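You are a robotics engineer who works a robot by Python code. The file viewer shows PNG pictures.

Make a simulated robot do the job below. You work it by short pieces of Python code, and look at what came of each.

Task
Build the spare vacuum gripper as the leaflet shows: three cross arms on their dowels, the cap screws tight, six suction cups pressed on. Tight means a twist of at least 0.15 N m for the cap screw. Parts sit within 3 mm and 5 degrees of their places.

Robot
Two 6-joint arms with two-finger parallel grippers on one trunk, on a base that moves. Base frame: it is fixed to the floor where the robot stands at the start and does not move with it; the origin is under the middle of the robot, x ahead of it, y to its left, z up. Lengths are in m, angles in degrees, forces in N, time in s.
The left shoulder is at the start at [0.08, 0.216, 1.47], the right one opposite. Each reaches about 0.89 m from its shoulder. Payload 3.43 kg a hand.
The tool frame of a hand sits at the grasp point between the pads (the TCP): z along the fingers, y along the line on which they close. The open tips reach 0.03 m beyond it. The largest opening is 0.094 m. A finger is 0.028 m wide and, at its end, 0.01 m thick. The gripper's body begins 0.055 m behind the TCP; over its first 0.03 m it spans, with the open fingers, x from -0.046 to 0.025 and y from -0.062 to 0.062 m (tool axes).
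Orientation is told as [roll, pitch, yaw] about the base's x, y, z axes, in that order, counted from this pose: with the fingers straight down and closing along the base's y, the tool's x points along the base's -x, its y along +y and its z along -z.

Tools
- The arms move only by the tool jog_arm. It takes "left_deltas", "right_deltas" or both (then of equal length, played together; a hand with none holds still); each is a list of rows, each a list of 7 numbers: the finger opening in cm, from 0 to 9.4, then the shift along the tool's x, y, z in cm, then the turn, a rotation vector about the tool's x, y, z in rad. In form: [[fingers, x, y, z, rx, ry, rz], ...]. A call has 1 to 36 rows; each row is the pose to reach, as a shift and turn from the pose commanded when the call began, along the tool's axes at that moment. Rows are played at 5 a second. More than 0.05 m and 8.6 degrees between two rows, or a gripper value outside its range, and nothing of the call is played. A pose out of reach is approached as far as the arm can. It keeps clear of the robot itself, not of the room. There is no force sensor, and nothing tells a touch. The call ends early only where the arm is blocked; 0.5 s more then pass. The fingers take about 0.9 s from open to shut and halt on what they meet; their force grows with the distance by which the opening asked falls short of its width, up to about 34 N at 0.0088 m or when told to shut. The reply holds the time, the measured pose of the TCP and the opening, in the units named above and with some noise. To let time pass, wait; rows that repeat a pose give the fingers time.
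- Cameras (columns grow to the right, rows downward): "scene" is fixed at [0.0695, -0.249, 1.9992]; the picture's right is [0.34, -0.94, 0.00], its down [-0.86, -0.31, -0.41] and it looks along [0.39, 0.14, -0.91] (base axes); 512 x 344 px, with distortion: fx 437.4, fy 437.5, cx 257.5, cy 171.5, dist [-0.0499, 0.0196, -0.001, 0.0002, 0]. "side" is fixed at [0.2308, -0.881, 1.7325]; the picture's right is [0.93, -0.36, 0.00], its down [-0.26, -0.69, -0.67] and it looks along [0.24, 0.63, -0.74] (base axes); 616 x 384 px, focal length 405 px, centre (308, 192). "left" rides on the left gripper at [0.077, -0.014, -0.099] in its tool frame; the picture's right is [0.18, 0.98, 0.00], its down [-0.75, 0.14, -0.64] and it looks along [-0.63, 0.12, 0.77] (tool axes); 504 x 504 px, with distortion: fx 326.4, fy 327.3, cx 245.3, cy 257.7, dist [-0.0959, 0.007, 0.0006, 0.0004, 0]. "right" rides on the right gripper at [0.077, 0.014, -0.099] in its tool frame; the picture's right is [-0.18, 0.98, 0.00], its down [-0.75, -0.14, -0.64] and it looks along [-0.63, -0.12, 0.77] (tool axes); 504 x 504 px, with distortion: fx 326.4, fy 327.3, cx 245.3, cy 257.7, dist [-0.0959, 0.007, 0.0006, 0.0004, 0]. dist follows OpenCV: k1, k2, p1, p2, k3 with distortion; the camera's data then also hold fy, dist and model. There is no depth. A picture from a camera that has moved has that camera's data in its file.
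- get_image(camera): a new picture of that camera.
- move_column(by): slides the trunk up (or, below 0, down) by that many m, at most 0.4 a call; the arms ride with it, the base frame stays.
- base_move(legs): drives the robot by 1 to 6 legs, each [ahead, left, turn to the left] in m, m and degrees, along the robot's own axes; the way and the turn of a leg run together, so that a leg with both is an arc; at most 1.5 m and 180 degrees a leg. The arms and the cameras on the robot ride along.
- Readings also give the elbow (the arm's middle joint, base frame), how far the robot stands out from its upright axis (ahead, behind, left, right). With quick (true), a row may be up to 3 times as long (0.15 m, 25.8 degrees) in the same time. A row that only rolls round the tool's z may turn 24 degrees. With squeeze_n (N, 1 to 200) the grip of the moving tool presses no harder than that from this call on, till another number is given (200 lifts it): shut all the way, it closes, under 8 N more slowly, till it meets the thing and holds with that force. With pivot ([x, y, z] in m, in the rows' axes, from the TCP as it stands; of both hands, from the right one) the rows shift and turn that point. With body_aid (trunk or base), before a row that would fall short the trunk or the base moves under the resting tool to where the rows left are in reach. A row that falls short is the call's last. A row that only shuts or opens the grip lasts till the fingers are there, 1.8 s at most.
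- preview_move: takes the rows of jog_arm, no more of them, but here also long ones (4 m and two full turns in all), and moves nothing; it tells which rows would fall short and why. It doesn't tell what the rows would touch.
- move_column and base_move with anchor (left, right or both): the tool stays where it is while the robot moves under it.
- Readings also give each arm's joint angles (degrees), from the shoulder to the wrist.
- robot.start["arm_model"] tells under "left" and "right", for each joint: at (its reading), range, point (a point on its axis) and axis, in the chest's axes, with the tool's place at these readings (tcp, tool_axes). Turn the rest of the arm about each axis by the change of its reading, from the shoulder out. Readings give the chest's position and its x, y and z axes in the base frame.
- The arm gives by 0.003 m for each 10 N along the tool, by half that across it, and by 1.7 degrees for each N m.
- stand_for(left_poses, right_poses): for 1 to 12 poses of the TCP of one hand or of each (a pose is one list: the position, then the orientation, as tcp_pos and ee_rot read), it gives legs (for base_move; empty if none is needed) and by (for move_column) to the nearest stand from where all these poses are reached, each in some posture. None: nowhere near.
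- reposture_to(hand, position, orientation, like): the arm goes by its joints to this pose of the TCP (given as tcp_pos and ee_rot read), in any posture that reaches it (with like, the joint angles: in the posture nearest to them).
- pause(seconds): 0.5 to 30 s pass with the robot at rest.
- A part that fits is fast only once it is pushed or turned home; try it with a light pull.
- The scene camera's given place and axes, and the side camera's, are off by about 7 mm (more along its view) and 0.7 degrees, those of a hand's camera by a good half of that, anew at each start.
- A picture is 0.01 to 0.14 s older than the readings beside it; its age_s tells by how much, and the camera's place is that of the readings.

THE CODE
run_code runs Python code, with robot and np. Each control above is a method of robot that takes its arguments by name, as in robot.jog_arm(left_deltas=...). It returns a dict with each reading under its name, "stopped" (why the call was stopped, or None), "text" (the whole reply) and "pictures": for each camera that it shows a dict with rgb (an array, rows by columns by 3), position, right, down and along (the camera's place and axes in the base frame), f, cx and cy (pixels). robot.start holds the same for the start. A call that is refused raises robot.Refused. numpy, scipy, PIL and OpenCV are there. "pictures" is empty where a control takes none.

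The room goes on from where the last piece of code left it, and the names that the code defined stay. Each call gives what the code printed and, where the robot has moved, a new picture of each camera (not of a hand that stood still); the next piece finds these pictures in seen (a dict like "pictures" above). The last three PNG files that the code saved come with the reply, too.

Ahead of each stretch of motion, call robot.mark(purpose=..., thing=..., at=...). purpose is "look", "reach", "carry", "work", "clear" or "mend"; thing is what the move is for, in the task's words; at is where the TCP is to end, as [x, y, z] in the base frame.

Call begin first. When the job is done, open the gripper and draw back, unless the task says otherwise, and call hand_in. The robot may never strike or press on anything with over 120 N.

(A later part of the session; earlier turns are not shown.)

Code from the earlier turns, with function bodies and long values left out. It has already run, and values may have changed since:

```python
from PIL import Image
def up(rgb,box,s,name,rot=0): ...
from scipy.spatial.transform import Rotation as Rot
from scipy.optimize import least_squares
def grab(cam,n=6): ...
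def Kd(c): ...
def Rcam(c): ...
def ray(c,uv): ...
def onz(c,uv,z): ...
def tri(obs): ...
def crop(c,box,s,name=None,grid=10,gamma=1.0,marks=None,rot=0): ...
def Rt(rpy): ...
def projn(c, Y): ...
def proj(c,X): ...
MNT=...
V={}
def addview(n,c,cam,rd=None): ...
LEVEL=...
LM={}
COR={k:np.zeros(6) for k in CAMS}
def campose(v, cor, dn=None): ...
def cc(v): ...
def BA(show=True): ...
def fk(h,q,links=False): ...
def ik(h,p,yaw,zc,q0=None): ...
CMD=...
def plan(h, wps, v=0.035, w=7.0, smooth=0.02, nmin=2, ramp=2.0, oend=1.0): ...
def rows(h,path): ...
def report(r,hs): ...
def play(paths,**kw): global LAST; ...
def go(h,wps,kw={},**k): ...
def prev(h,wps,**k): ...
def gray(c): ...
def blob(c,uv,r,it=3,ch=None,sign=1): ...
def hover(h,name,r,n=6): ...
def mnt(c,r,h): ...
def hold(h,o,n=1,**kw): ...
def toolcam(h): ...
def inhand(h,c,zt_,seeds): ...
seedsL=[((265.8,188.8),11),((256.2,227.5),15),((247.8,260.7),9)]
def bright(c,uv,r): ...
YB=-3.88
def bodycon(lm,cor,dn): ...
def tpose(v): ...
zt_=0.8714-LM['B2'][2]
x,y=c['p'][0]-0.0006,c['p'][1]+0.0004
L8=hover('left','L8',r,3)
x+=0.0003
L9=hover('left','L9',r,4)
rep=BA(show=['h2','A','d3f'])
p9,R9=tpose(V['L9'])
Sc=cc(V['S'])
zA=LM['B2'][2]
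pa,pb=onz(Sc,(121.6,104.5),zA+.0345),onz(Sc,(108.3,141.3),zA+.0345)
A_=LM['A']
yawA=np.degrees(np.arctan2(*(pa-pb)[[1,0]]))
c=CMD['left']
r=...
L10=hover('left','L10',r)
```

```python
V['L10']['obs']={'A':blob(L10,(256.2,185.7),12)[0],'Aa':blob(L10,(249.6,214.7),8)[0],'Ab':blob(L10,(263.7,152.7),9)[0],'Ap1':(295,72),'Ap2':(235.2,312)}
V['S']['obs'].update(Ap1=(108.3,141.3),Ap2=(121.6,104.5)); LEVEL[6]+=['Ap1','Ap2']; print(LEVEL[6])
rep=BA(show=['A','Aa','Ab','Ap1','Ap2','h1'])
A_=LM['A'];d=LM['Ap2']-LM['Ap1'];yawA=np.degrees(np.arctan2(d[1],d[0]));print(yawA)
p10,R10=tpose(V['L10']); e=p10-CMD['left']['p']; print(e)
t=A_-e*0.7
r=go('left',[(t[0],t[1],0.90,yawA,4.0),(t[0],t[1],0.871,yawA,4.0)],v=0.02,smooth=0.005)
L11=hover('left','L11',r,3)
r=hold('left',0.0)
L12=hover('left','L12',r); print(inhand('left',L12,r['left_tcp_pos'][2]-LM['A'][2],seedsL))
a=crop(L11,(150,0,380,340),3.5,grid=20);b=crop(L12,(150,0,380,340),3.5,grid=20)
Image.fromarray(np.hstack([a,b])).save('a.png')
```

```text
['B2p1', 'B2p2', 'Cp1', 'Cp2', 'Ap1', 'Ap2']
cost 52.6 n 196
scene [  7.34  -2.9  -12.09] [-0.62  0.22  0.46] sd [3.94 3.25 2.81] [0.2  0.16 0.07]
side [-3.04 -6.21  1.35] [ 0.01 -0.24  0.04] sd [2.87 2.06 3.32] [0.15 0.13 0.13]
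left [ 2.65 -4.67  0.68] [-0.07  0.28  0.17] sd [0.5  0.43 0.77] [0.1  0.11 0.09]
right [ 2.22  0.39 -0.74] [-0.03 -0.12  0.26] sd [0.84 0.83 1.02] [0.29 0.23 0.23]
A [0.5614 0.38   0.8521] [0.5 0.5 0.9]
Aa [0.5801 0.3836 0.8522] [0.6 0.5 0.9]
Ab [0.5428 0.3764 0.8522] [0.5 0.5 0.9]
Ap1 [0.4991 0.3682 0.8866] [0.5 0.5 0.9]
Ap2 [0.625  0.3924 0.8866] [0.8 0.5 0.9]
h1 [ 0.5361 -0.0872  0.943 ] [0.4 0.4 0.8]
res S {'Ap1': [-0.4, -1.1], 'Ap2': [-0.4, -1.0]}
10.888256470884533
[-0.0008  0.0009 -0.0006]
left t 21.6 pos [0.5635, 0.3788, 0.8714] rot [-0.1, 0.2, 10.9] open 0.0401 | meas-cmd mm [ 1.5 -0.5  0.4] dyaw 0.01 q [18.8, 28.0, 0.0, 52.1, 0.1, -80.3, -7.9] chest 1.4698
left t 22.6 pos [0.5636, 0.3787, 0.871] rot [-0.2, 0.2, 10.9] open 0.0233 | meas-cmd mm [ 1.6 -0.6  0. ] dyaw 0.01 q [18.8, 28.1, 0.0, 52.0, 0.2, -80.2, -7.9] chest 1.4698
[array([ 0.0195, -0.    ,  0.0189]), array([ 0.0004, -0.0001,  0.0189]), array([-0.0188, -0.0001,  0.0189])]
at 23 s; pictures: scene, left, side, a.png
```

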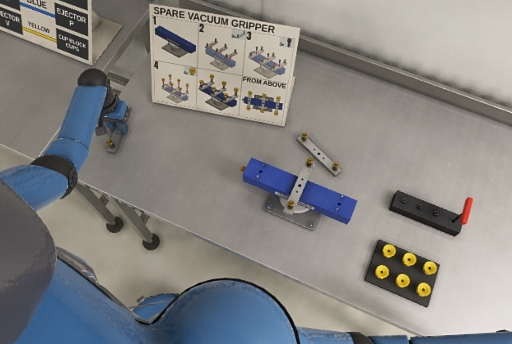

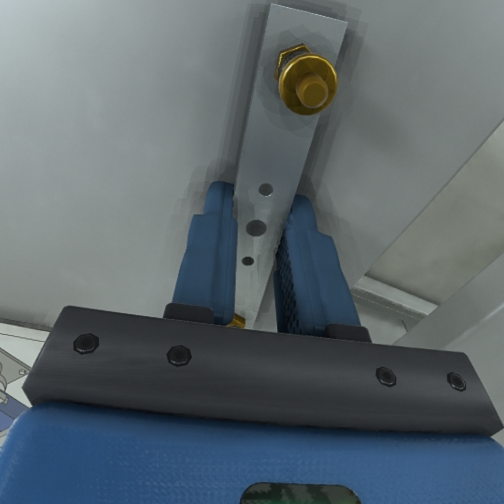

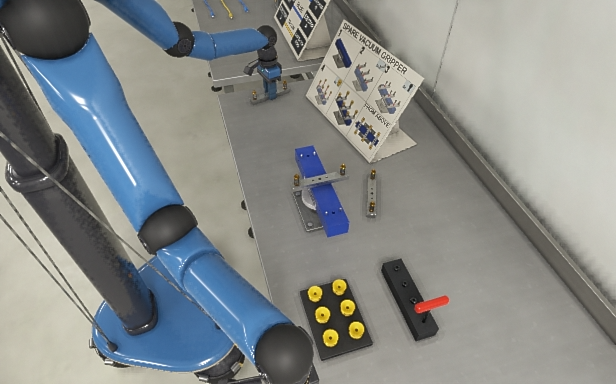

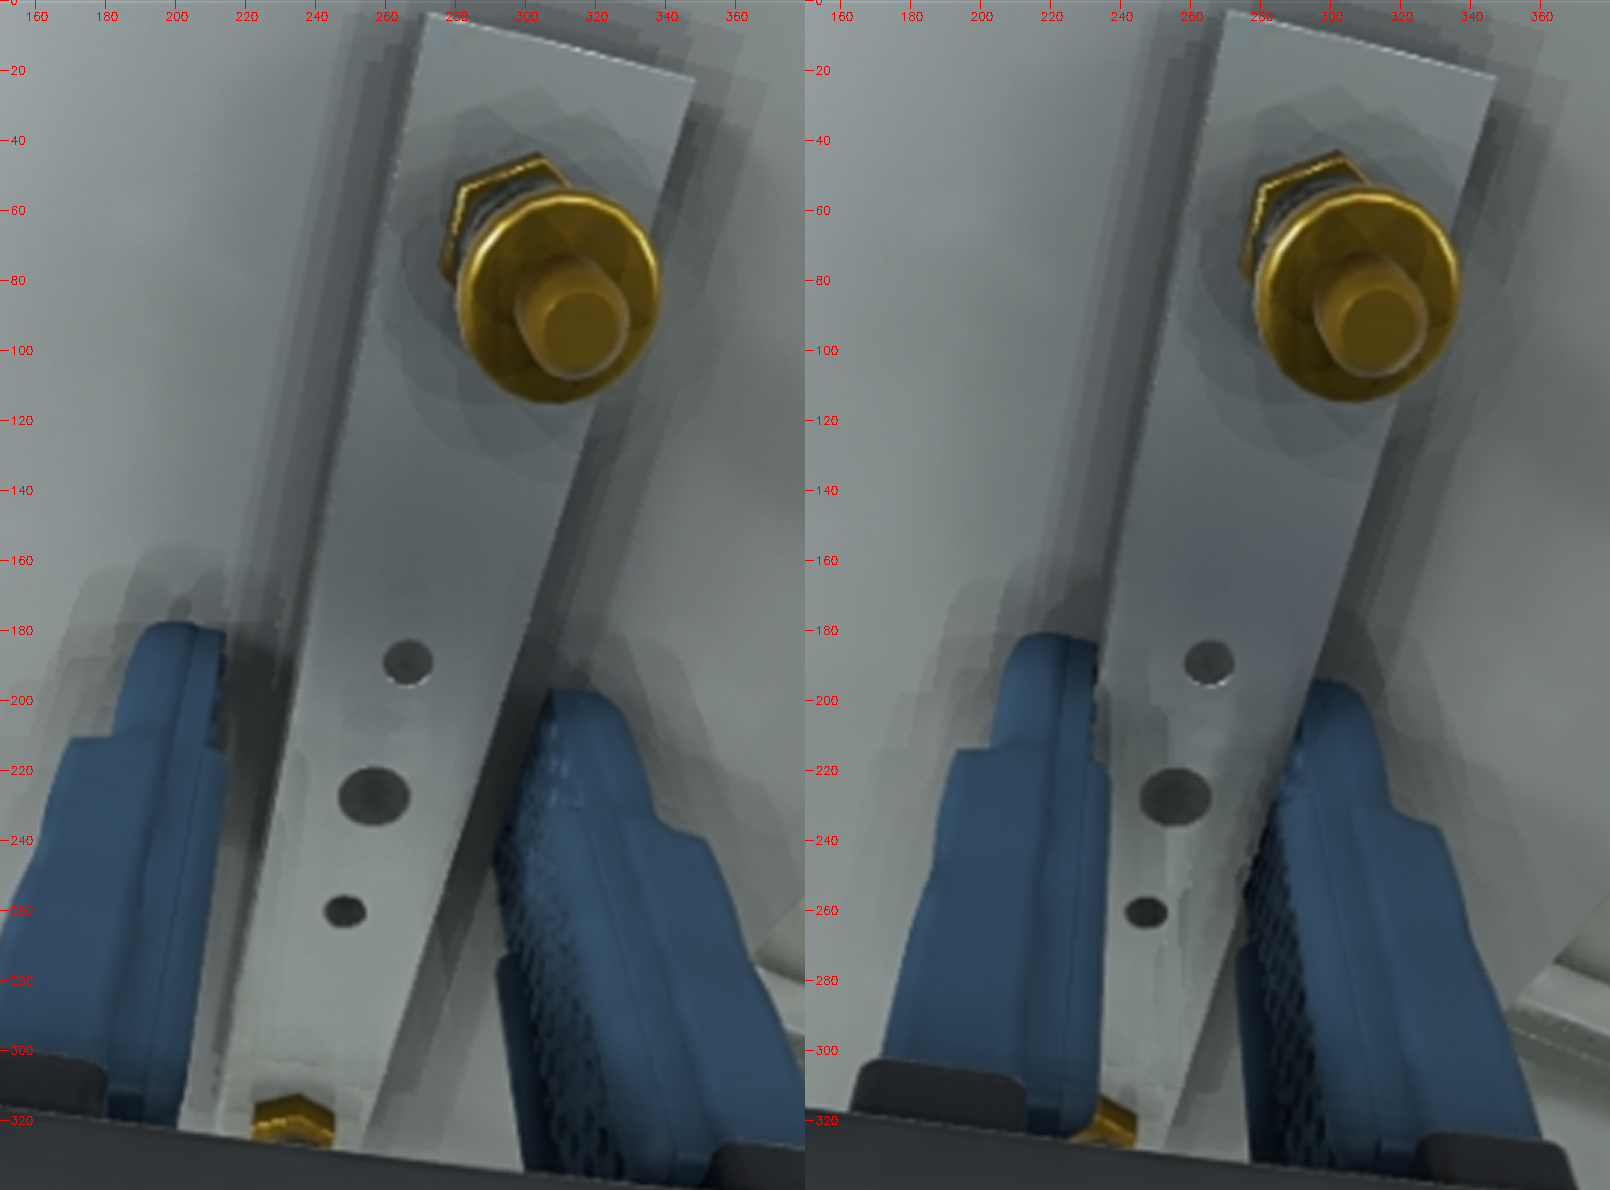

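```python
V['L11']['obs']={'A':blob(L11,(256.8,227.5),15)[0],'Aa':blob(L11,(248.5,260.5),9)[0],'Ab':blob(L11,(266.5,189.2),11)[0],'Ap1':(314.3,93.7)}
V['L8']['obs']={'h3':blob(L8,(25,167),13,ch=2)[0],'h1':blob(L8,(452,240),11,ch=2)[0],'d1n':bright(L8,(482,218),6),'d1f':bright(L8,(442,274),6),'d3f':bright(L8,(24,211),6),'c1':(481.5,283.5)}
V['L8']['obs'].pop('c1')
cmds={'L0':(0.6326,-0.0787,1.19),'L1':(0.555,-0.025,1.04),'L2':(0.465,0.0942,0.925),'L3':(0.419,0.165,0.915),'L4':(0.4176,0.166,0.871),'L6':(0.531,-0.142,1.0),'L7':(0.5286,-0.1966,0.9905),'L8':(0.528,-0.1962,0.9825),'L9':(0.5283,-0.1962,0.973),'L10':(0.5609,0.3774,0.915),'L11':(t[0],t[1],0.871)}
for n in cmds: V[n]['sp']=0.001;V[n]['sr']=np.radians(.1)
rep=BA(show=['h1','h2','A'])
for n,cm in cmds.items():
    v=V[n];p_,R_=tpose(v);pc=v['c']['position']-v['R']@MNT['left'][0]
    print(n,'read-fit',np.round((v['p']-p_)*1000,1),'cmd-fit',np.round((np.array(cm)-p_)*1000,1),'camdata-fit',np.round((pc-p_)*1000,1),'rot',np.round(np.degrees(v['dn'][3:]),2))
print(inhand('left',L12,0.019,seedsL))
```

```text
cost 45.7 n 214
scene [  8.77   0.36 -10.64] [-0.49  0.1   0.41] sd [4.16 3.47 3.08] [0.21 0.17 0.09]
side [-2.8  -5.54  3.42] [ 0.1  -0.24 -0.04] sd [2.98 2.25 3.54] [0.16 0.14 0.14]
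left [ 2.36 -4.25  1.13] [-0.07  0.39  0.11] sd [0.56 0.51 0.83] [0.14 0.15 0.12]
right [ 2.3   0.27 -0.8 ] [-0.02 -0.17  0.25] sd [0.84 0.86 1.03] [0.29 0.25 0.23]
A [0.5617 0.3792 0.8523] [0.8 0.8 1. ]
h1 [ 0.5365 -0.0871  0.9434] [0.6 0.5 0.9]
h2 [ 0.5287 -0.1964  0.9433] [0.6 0.5 0.9]
res S {'Ap1': [-0.2, -1.0], 'Ap2': [-0.4, -0.9]}
L0 read-fit [-0.1  0.7 -0.1] cmd-fit [-0.4  0.8  0.7] camdata-fit [ 0.5 -1.6 -0.6] rot [-0.05  0.01 -0.04]
L1 read-fit [-0.5  0.3  0.4] cmd-fit [-0.8  0.5  0.2] camdata-fit [-0.  -1.6  0.1] rot [0.01 0.   0.04]
L2 read-fit [ 0.3 -0.8  0.1] cmd-fit [-0.3  1.1 -0.3] camdata-fit [ 0.5 -0.9  0.6] rot [0.01 0.03 0.03]
L3 read-fit [-0.1 -0.4 -0.2] cmd-fit [-0.7  0.9 -0.3] camdata-fit [-0.5 -0.1  0.8] rot [ 0.01 -0.02 -0.06]
L4 read-fit [-0.3 -0.4  0.7] cmd-fit [ 0.2  1.4 -0.1] camdata-fit [-1.  -0.6 -0.4] rot [ 0.   -0.01  0.03]
L6 read-fit [ 0.1 -0.3 -0.5] cmd-fit [-0.2  0.2  0.3] camdata-fit [ 0.5 -1.2 -0.1] rot [ 0.04 -0.04 -0.02]
L7 read-fit [ 0.  -0.1 -1.3] cmd-fit [-0.4  0.7  0.3] camdata-fit [ 1.1 -1.4 -0.1] rot [ 0.06  0.   -0.09]
L8 read-fit [ 0.  -0.2  0.3] cmd-fit [-1.  -0.2 -0. ] camdata-fit [ 1.1 -2.3 -0.3] rot [-0.05  0.    0.07]
L9 read-fit [-0.3  0.5 -0.3] cmd-fit [-0.8 -0.1 -2.7] camdata-fit [-0.3 -2.1  0.3] rot [-0.03 -0.01  0.03]
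L10 read-fit [-0.2  1.   0.3] cmd-fit [ 0.5 -0.1  0.8] camdata-fit [ 1.  -1.4  1.4] rot [ 0.01 -0.    0.  ]
L11 read-fit [ 1.1 -0.1  0.4] cmd-fit [-0.5  0.5  0. ] camdata-fit [ 0.  -3.3  1.3] rot [-0.01  0.   -0.01]
[array([0.0193, 0.0001, 0.019 ]), array([0.0002, 0.0001, 0.019 ]), array([-0.0189,  0.    ,  0.019 ])]
at 23 s; pictures: none, as the robot has not moved
```

```python
OFF={'left':np.array([0.0004,-0.0005,-0.0002]),'right':np.zeros(3)}
for n,cm in cmds.items():
    if n!='L9': V[n]['p']=(V[n]['p']+np.array(cm)+OFF['left'])/2; V[n]['sp']=0.0004; V[n]['sr']=np.radians(.08); V[n]['dn']=np.zeros(6)
def hover(h,name,r,n=6,free=True):
    c=grab(h,n); v=addview(name,c,h,r); v['read']=v['p'].copy(); v['cmd']=CMD[h]['p'].copy()
    if free:
        v['p']=(v['p']+CMD[h]['p']+OFF[h])/2; v['sp']=0.0004; v['sr']=np.radians(.08)
    else: v['sp']=0.001; v['sr']=np.radians(.12)
    return c
robot.mark(purpose='carry',thing='cross arm',at=[0.5365,-0.087,0.976])
r=go('left',[(0.562,0.375,0.915,yawA,0),(0.548,0.22,0.995,4,0),(0.540,-0.032,0.9985,YB,0)],v=0.045,smooth=0.02)
L13=hover('left','L13',r); print(inhand('left',L13,0.019,seedsL))
crop(L13,(0,0,504,400),3,'a.png',grid=20,marks=proj(cc(V['L13']),[LM[k] for k in ['h1','d1n','d1f','c1','c0']]+[LM['h2']+[0,0,.014]]))
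```

```text
left t 25.7 pos [0.5407, -0.0329, 0.9989] rot [-0.2, -0.3, -3.9] open 0.0233 | meas-cmd mm [ 0.7 -0.9  0.4] dyaw -0.02 q [-28.3, 28.2, 0.0, 74.8, 0.0, -102.8, 24.4] chest 1.4696
[array([0.0192, 0.0001, 0.019 ]), array([0.0002, 0.0001, 0.019 ]), array([-0.0189,  0.    ,  0.019 ])]
at 26 s; pictures: scene, left, side, a.png
```

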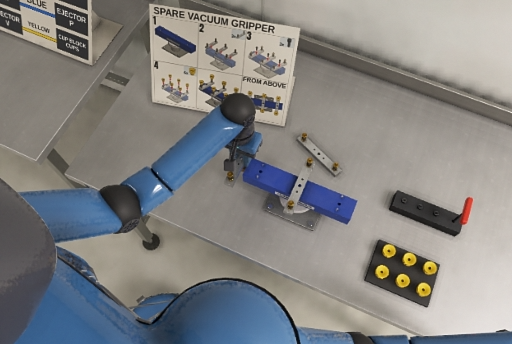

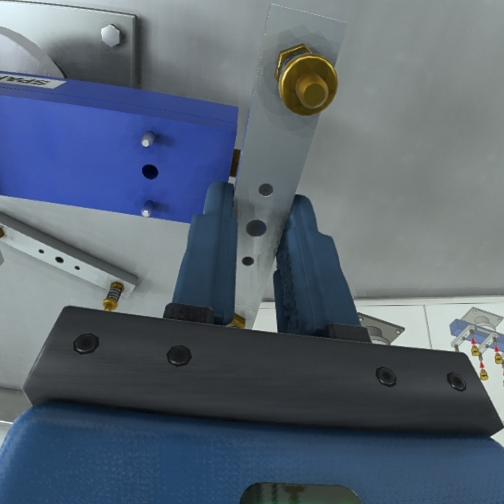

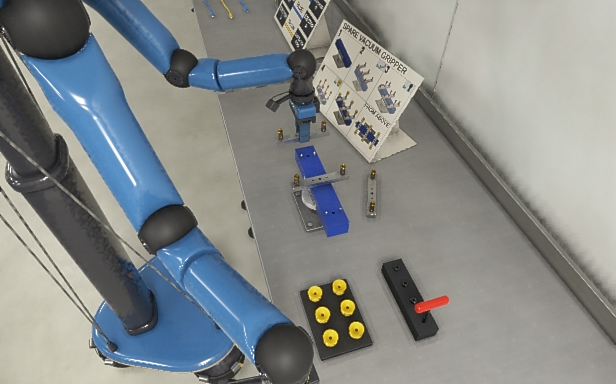

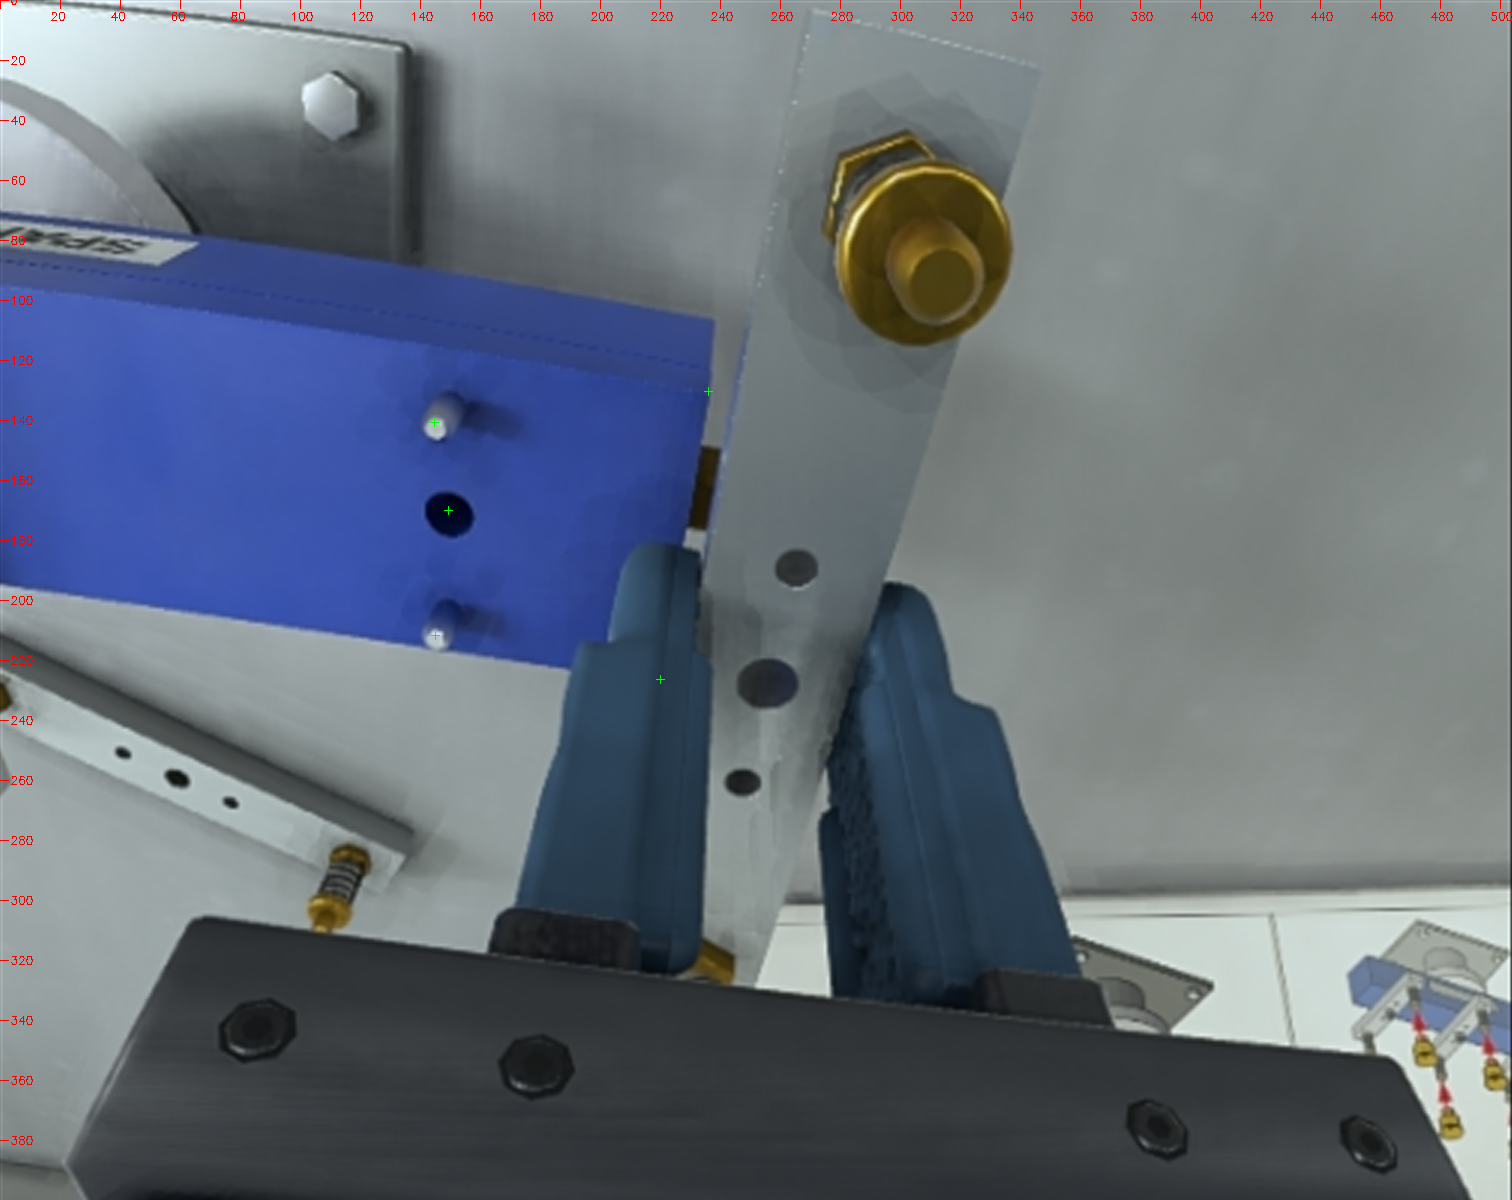

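```python
def midR(v,yaw):
    Rc=Rt([0,0,yaw]); d=Rot.from_matrix(v['R']@Rc.T).as_rotvec(); v['R']=Rot.from_rotvec(d/2).as_matrix()@Rc; v['sr']=np.radians(.1)
for n,yw in dict(L0=0,L1=-38,L2=-87.92,L3=-85.5,L4=-85,L6=-4,L7=YB,L8=YB+.1,L10=10.74,L11=yawA,L13=YB).items(): midR(V[n],yw); V[n]['dn']=np.zeros(6)
def hover(h,name,r,n=6,free=True):
    c=grab(h,n); v=addview(name,c,h,r); v['read']=v['p'].copy(); v['cmd']=CMD[h]['p'].copy()
    if free:
        v['p']=(v['p']+CMD[h]['p']+OFF[h])/2; v['sp']=0.0004; midR(v,CMD[h]['yaw'])
    else: v['sp']=0.001; v['sr']=np.radians(.2)
    return c
V['L13']['obs']={'h1':blob(L13,(149.7,171.3),12,ch=2)[0],'d1n':bright(L13,(145,142.5),5),'d1f':bright(L13,(145.4,212.7),5),'C':blob(L13,(59,259.3),7)[0],'Ca':blob(L13,(76.8,267.5),4.5)[0],'Cb':blob(L13,(41,250.7),4.5)[0]}
rep=BA(show=['h1','h2','h3','d1n','d1f','C']); print(rep['L13'])
p_,R_=tpose(V['L13']);H=inhand('left',L13,0.019,seedsL);print(H,p_-CMD['left']['p'])
cen=p_+R_@(np.mean(H,0)+[0,0,.014]); dl=(LM['d1n']+LM['d1f'])/2-cen; print(dl)
t=CMD['left']['p']+dl+[0,0,0.003]; print(t)
r=go('left',[(t[0],t[1],0.9985,YB,0),(t[0],t[1],t[2],YB,0)],v=0.022,smooth=0.006)
L14=hover('left','L14',r)
crop(L14,(0,0,504,400),3,'a.png',grid=20,marks=proj(cc(V['L14']),[LM[k] for k in ['c1','c0']]+[LM[k]+[0,0,.004] for k in ('d2n','d2f')]+[LM['h2']+[0,0,.014]]))
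```

```text
cost 50.4 n 226
scene [  8.     0.56 -10.64] [-0.52  0.08  0.38] sd [3.95 3.2  2.79] [0.2  0.16 0.07]
side [-3.56 -5.69  3.37] [ 0.08 -0.28 -0.06] sd [2.88 2.08 3.38] [0.15 0.13 0.13]
left [ 2.52 -4.26  0.97] [-0.05  0.35  0.07] sd [0.48 0.42 0.77] [0.11 0.12 0.09]
right [ 2.24  0.29 -0.81] [-0.05 -0.16  0.27] sd [0.84 0.84 1.02] [0.29 0.24 0.23]
C [ 0.689  -0.2126  0.8522] [0.7 0.6 0.9]
d1f [ 0.5558 -0.0882  0.953 ] [0.5 0.4 0.8]
d1n [ 0.5174 -0.0856  0.9528] [0.4 0.4 0.8]
h1 [ 0.5366 -0.0869  0.9433] [0.4 0.3 0.8]
h2 [ 0.5287 -0.1964  0.9432] [0.5 0.4 0.8]
h3 [ 0.5208 -0.3059  0.9431] [0.6 0.5 0.8]
res S {'Ap1': [-0.2, -1.0], 'Ap2': [-0.3, -1.0]}
{'h1': [-0.0, 0.3], 'd1n': [-0.1, -0.2], 'd1f': [0.1, -0.5], 'C': [0.1, 0.1], 'Ca': [0.0, -0.0], 'Cb': [0.0, 0.1]}
[array([0.0193, 0.0003, 0.019 ]), array([0.0002, 0.0002, 0.019 ]), array([-0.0189,  0.0001,  0.019 ])] [ 0.0001 -0.0008 -0.0002]
[-0.0034 -0.0543 -0.0125]
[ 0.5366 -0.0863  0.989 ]
left t 27.0 pos [0.5366, -0.0867, 0.9889] rot [-0.2, -0.3, -3.9] open 0.0233 | meas-cmd mm [-0.  -0.4 -0.1] dyaw -0.02 q [-33.5, 32.7, 0.0, 65.7, 0.0, -98.1, 29.6] chest 1.4696
at 27 s; pictures: scene, left, side, a.png
```

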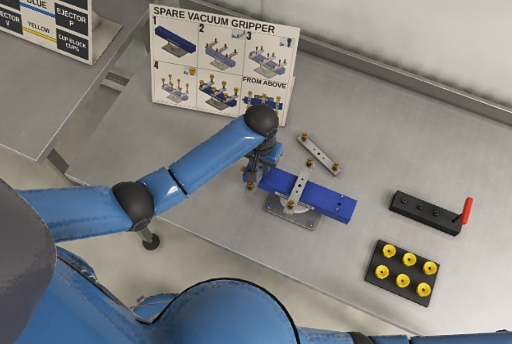

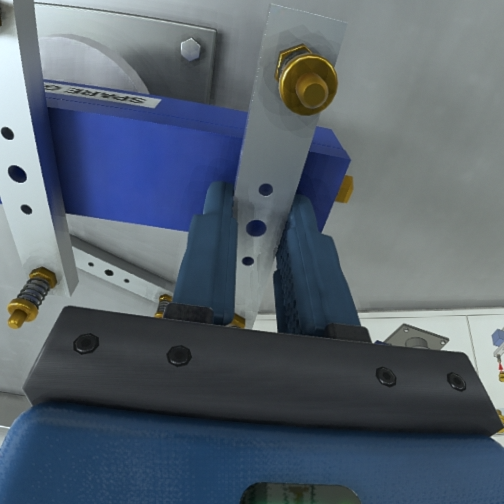

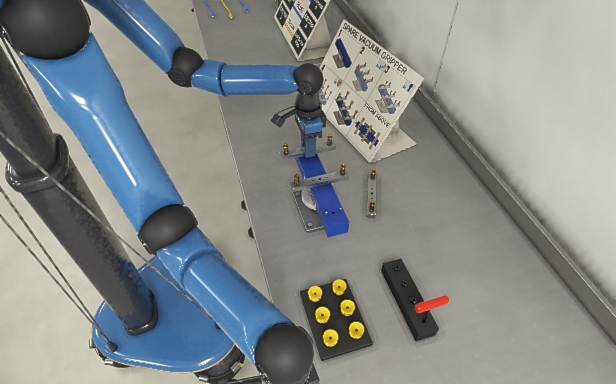

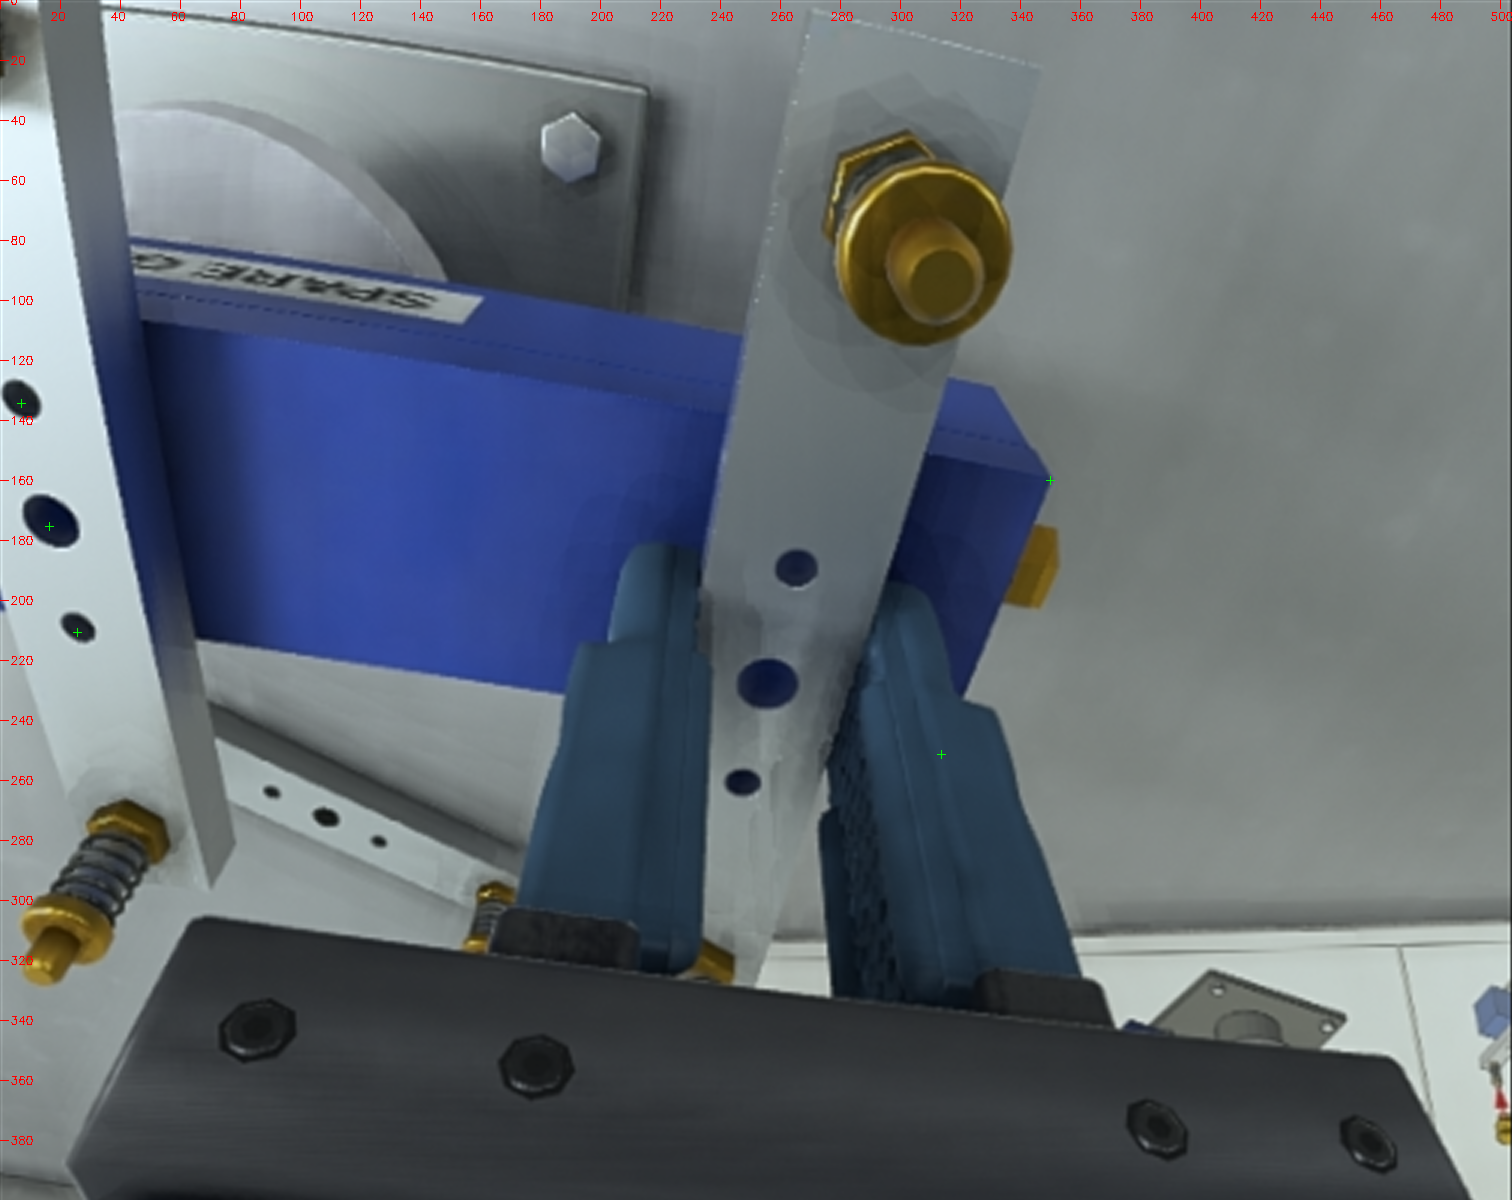

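```python
def fitpose(v,pairs,sig=0.4,sp=0.001,sr=0.12):
    # refine a hand view's pose from known points; stores dn
    X=np.array([a for a,b in pairs]);U=np.array([b for a,b in pairs])
    def f(d):
        p,R=campose(v,COR[v['cam']],d); return np.r_[((projn(v['c'],(X-p)@R.T)-U)/sig).ravel(),d[:3]/sp,d[3:]/np.radians(sr)]
    s=least_squares(f,np.zeros(6),x_scale=1e-3,loss='soft_l1',f_scale=2); v['dn']=s.x
    print('fit dn',np.round(s.x[:3]*1000,2),np.round(np.degrees(s.x[3:]),2),'res px',np.round(s.fun[:-6]*sig,1)); return tpose(v)
ub=np.array([np.cos(np.radians(-4.05)),np.sin(np.radians(-4.05)),0]);up_=np.array([0,0,1.])
o={'P2n':blob(L14,(7,132.7),8.5)[0],'P2':blob(L14,(17,173.5),13)[0],'P2f':blob(L14,(26,209),8.5)[0],'C':blob(L14,(108.8,272.3),7)[0],'Ca':blob(L14,(126.3,280.5),4.5)[0],'Cb':blob(L14,(90.6,264),4.5)[0]}
print(o)
h2=LM['h2']+[0,0,.0138]
prs=[(h2-ub*.0192,o['P2n']),(h2,o['P2']),(h2+ub*.0192,o['P2f']),(LM['c0'],(350.2,158.6))]+[(LM[k],o[k]) for k in ('C','Ca','Cb')]
p_,R_=fitpose(V['L14'],prs)
H=inhand('left',L14,0.019,seedsL);cen=p_+R_@(np.mean(H,0)+[0,0,.014]); dl=(LM['d1n']+LM['d1f'])/2-cen; print(dl*1000)
crop(L14,(320,130,380,190),12,'a.png',marks=proj(cc(V['L14']),[LM['c0']]))
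```

```text
{'P2n': (np.float64(6.97), np.float64(133.03)), 'P2': (np.float64(16.82), np.float64(173.58)), 'P2f': (np.float64(25.96), np.float64(209.0)), 'C': (np.float64(108.61), np.float64(272.31)), 'Ca': (np.float64(126.22), np.float64(280.4)), 'Cb': (np.float64(90.51), np.float64(263.91))}
fit dn [0.5  0.06 0.42] [-0.03 -0.01 -0.02] res px [ 0.  -0.4  0.   0.1  0.   0.3 -0.   0.   0.   0.  -0.  -0.1 -0.1  0. ]
[-0.6071 -0.366  -3.3986]
at 27 s; pictures: a.png
```

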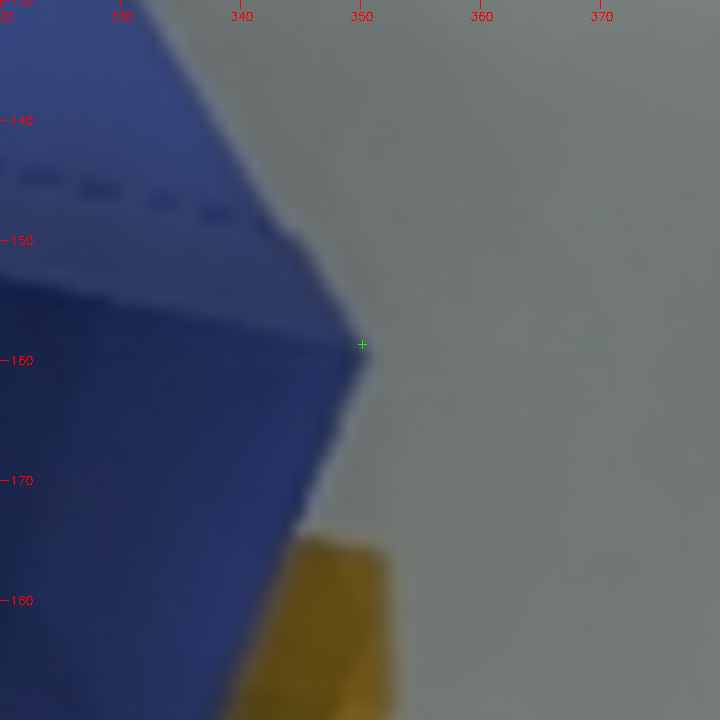

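```python
c=CMD['left']; x,y=c['p'][0]-0.0005,c['p'][1]-0.0002
r=play({'left':[np.array([x,y,z,-3.95,0]) for z in (0.988,0.9862,0.9835,0.9808)]})
L15=hover('left','L15',r,2,free=False); H2=inhand('left',L15,0.019,seedsL); print(H2)
if r['left_tcp_pos'][2]<0.9825 and np.abs(np.array(H2)-H).max()<0.0005:
    robot.mark(purpose='work',thing='cross arm',at=[0.5366,-0.087,0.9757])
    r=play({'left':[np.array([x,y,z,-3.95,0]) for z in (0.978,0.975,0.9725)]})
    L16=hover('left','L16',r,4,free=False); print(inhand('left',L16,0.019,seedsL))
    crop(L16,(150,100,380,300),5,'a.png',grid=20)
```

```text
left t 28.6 pos [0.5354, -0.087, 0.9808] rot [-0.2, -0.4, -3.9] open 0.0233 | meas-cmd mm [-0.7 -0.5  0. ] dyaw 0.05 q [-33.6, 32.4, 0.0, 64.6, -0.1, -96.7, 29.7] chest 1.4696
[array([0.0193, 0.0002, 0.019 ]), array([0.0002, 0.0002, 0.019 ]), array([-0.0189,  0.0001,  0.019 ])]
left t 29.5 pos [0.5364, -0.0855, 0.9772] rot [-0.3, -0.3, -3.9] open 0.0233 | meas-cmd mm [0.3 1.  4.7] dyaw 0.05 q [-33.5, 32.6, 0.0, 63.5, 0.1, -95.8, 29.6] chest 1.4698
[array([0.0193, 0.0002, 0.019 ]), array([0.0002, 0.0002, 0.019 ]), array([-0.0189,  0.0001,  0.019 ])]
at 29 s; pictures: scene, left, side, a.png
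```

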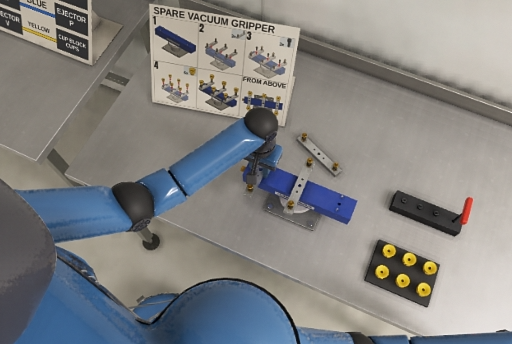

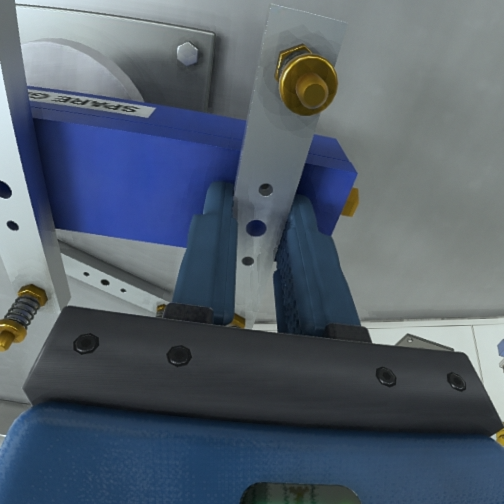

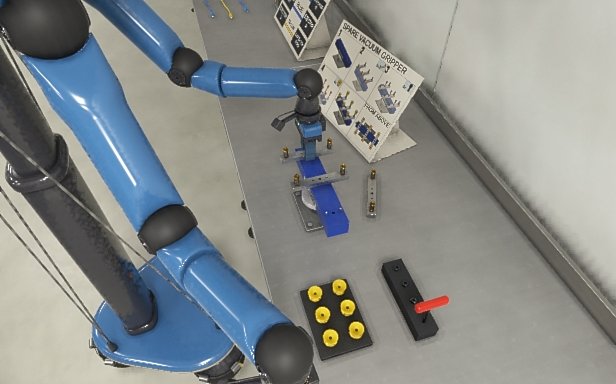

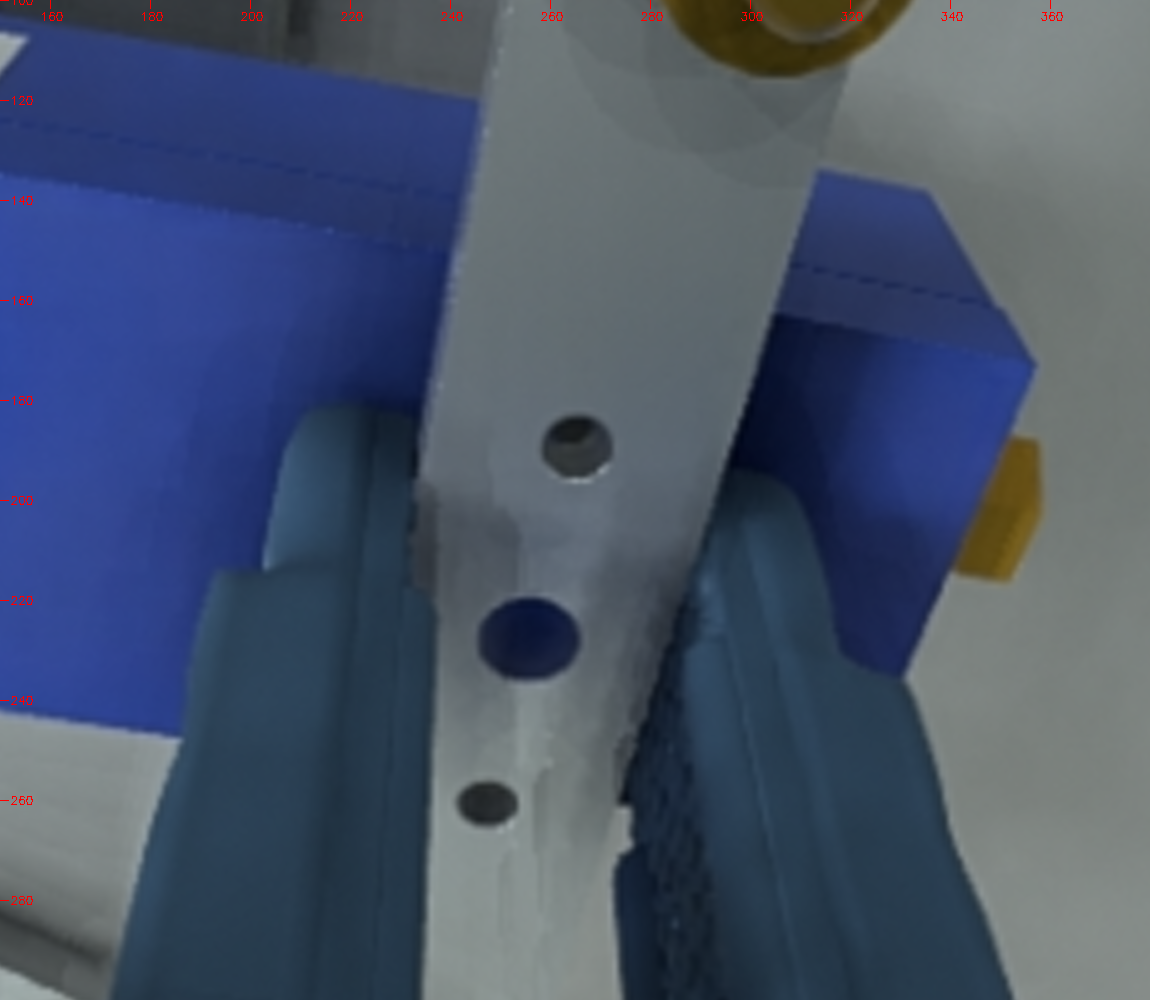

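```python
for zc in (1.35,1.365,1.375):
    q,e=ik('right',(0.689,-0.2126,0.871),62,zc);p_,R_,P_=fk('right',q,True);print(zc,q,e,[np.round(P_[i]+[0,0,zc],3) for i in (3,4,5)])
def Rtilt(yaw,tilt): return Rot.from_euler('z',yaw,degrees=True).as_matrix()@Rot.from_euler('y',-tilt,degrees=True).as_matrix()@np.diag([-1.,1,-1])
def ikR(h,p,R,zc,q0):
    p=np.array(p)-[0,0,zc]
    def f(x):
        q=np.r_[x[:2],0,x[2:]];pp,RR=fk(h,q);return np.r_[(pp-p)*10,Rot.from_matrix(RR@R.T).as_rotvec()]
    s=least_squares(f,np.r_[q0[:2],q0[3:]]);return np.round(np.r_[s.x[:2],0,s.x[2:]],1),round(np.linalg.norm(s.fun[:3])*100,1)
sh=np.array([-0.04,-0.255,0])
tc=toolcam('left')
for p,yaw,tilt in [((0.54,0.33,1.04),-85,35),((0.53,0.33,1.04),-80,35),((0.52,0.33,1.04),-78,40),((0.55,0.33,1.03),-86,40)]:
    R=Rtilt(yaw,tilt);q,e=ikR('left',p,R,1.47,np.array([20,25,0,70,30,-100,-90.]))
    c=dict(tc);c['position']=np.array(p)+sh+R@tc['position'];c['right'],c['down'],c['along']=Rcam(tc)@R.T
    print(p,yaw,tilt,q,e,c['position'],np.round(proj(c,[LM[k]+[0,0,.022] for k in('h1','h2','h3')])).tolist())
```

```text
1.35 [ -0.3  48.4   0.   37.2   0.  -85.6 -61.7] 0.0 [array([ 0.375, -0.214,  1.137]), array([ 0.474, -0.213,  1.093]), array([ 0.689, -0.212,  1.076])]
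1.365 [ -0.3  49.8   0.   31.6   0.  -81.5 -61.7] 0.0 [array([ 0.38 , -0.214,  1.16 ]), array([ 0.475, -0.213,  1.108]), array([ 0.689, -0.212,  1.076])]
1.375 [ -0.3  51.4   0.   26.6   0.  -78.  -61.7] 0.0 [array([ 0.386, -0.214,  1.178]), array([ 0.478, -0.213,  1.121]), array([ 0.689, -0.212,  1.076])]
(0.54, 0.33, 1.04) -85 35 [  27.2   25.6    0.    79.8   35.9 -115.2  -99.3] 0.0 [0.4712 0.1943 1.0747] [[256.0, 227.0], [228.0, 254.0], [210.0, 271.0]]
(0.53, 0.33, 1.04) -80 35 [  28.1   22.6    0.    84.6   36.7 -114.3  -94.7] 0.0 [0.4509 0.1914 1.0747] [[251.0, 228.0], [216.0, 253.0], [195.0, 268.0]]
(0.52, 0.33, 1.04) -78 40 [  30.5   20.9    0.    85.2   41.9 -114.1  -93.5] 0.0 [0.4364 0.1924 1.064 ] [[257.0, 212.0], [219.0, 234.0], [196.0, 247.0]]
(0.55, 0.33, 1.03) -86 40 [  28.    28.1    0.    72.    39.6 -113.1 -102.2] 0.0 [0.4831 0.1974 1.054 ] [[251.0, 220.0], [225.0, 242.0], [210.0, 255.0]]
at 29 s; pictures: none, as the robot has not moved
```

```python
robot.mark(purpose='clear',thing='cross arm',at=[0.56,0.33,1.03])
c=CMD['left']
pr_=plan('right',[(0.45,-0.53,1.02,15,7),(0.62,-0.34,1.03,45,5),(0.689,-0.2126,1.025,62,4.2)],v=0.045,smooth=0.03)
def leftrows(path,tilts):
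    c=CMD['left'];out=[]
    for q,tl in zip(path,tilts):
        R=Rtilt(q[3],tl); out.append([float(q[4])]+list(map(float,c['R'].T@(q[:3]-c['p'])*100))+list(map(float,Rot.from_matrix(c['R'].T@R).as_rotvec())))
    return out
sv=dict(c); c['p']=np.r_[c['p'][:2],0.976]; c['o']=4.2
pl=plan('left',[(0.5365,-0.084,1.012,-3.95,4.2),(0.54,-0.01,1.018,-6,5),(0.56,0.33,1.03,-86,9.4)],v=0.04,w=6,smooth=0.012)
c.update(sv)
pl=[np.r_[c['p'][:2],0.976,c['yaw'],4.2]]*3+pl
tl=[38*np.clip((-q[3]-6)/80,0,1) for q in pl]
print(len(pl),len(pr_))
n=max(len(pl),len(pr_)); lr=leftrows(pl,tl); rr=rows('right',pr_)
rr=[[9.4,0,0,0,0,0,0]]*0+rr+[rr[-1]]*(n-len(rr)); lr=lr+[lr[-1]]*(n-len(lr))
pv=robot.preview_move(left_deltas=lr,right_deltas=rr); print(pv['text'])
if 'short' not in pv['text']:
    robot.mark(purpose='reach',thing='cross arm',at=[0.689,-0.2126,0.871])
    r=robot.jog_arm(left_deltas=lr,right_deltas=rr); LAST=r
    CMD['left'].update(p=pl[-1][:3].copy(),yaw=-86,R=Rtilt(-86,38),o=9.4)
    q=pr_[-1];CMD['right'].update(p=q[:3].copy(),yaw=float(q[3]),R=Rt([0,0,q[3]]),o=float(q[4])); report(r,['left','right'])
    R1=hover('right','R1',r)
    crop(R1,(0,0,504,400),3,'a.png',grid=20,marks=proj(cc(V['R1']),[LM[k] for k in ['C','Ca','Cb','Cp1','Cp2','leaf','h3','c2']]))
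```

```text
21 17
every row is in reach
left t 34.2 pos [0.5594, 0.3292, 1.0304] rot [-0.1, -37.9, -86.1] open 0.0934 | meas-cmd mm [-0.6 -0.8  0.4] dyaw -0.1 q [27.0, 29.2, 0.0, 71.2, 37.8, -112.4, -102.0] chest 1.4696
right t 34.2 pos [0.689, -0.2138, 1.0245] rot [-0.1, 0.3, 62.1] open 0.042 | meas-cmd mm [ 0.  -1.2 -0.5] dyaw 0.1 q [-0.3, 47.0, 0.0, 46.1, -0.3, -93.2, -61.8] chest 1.4696
at 34 s; pictures: scene, right, left, side, a.png
```

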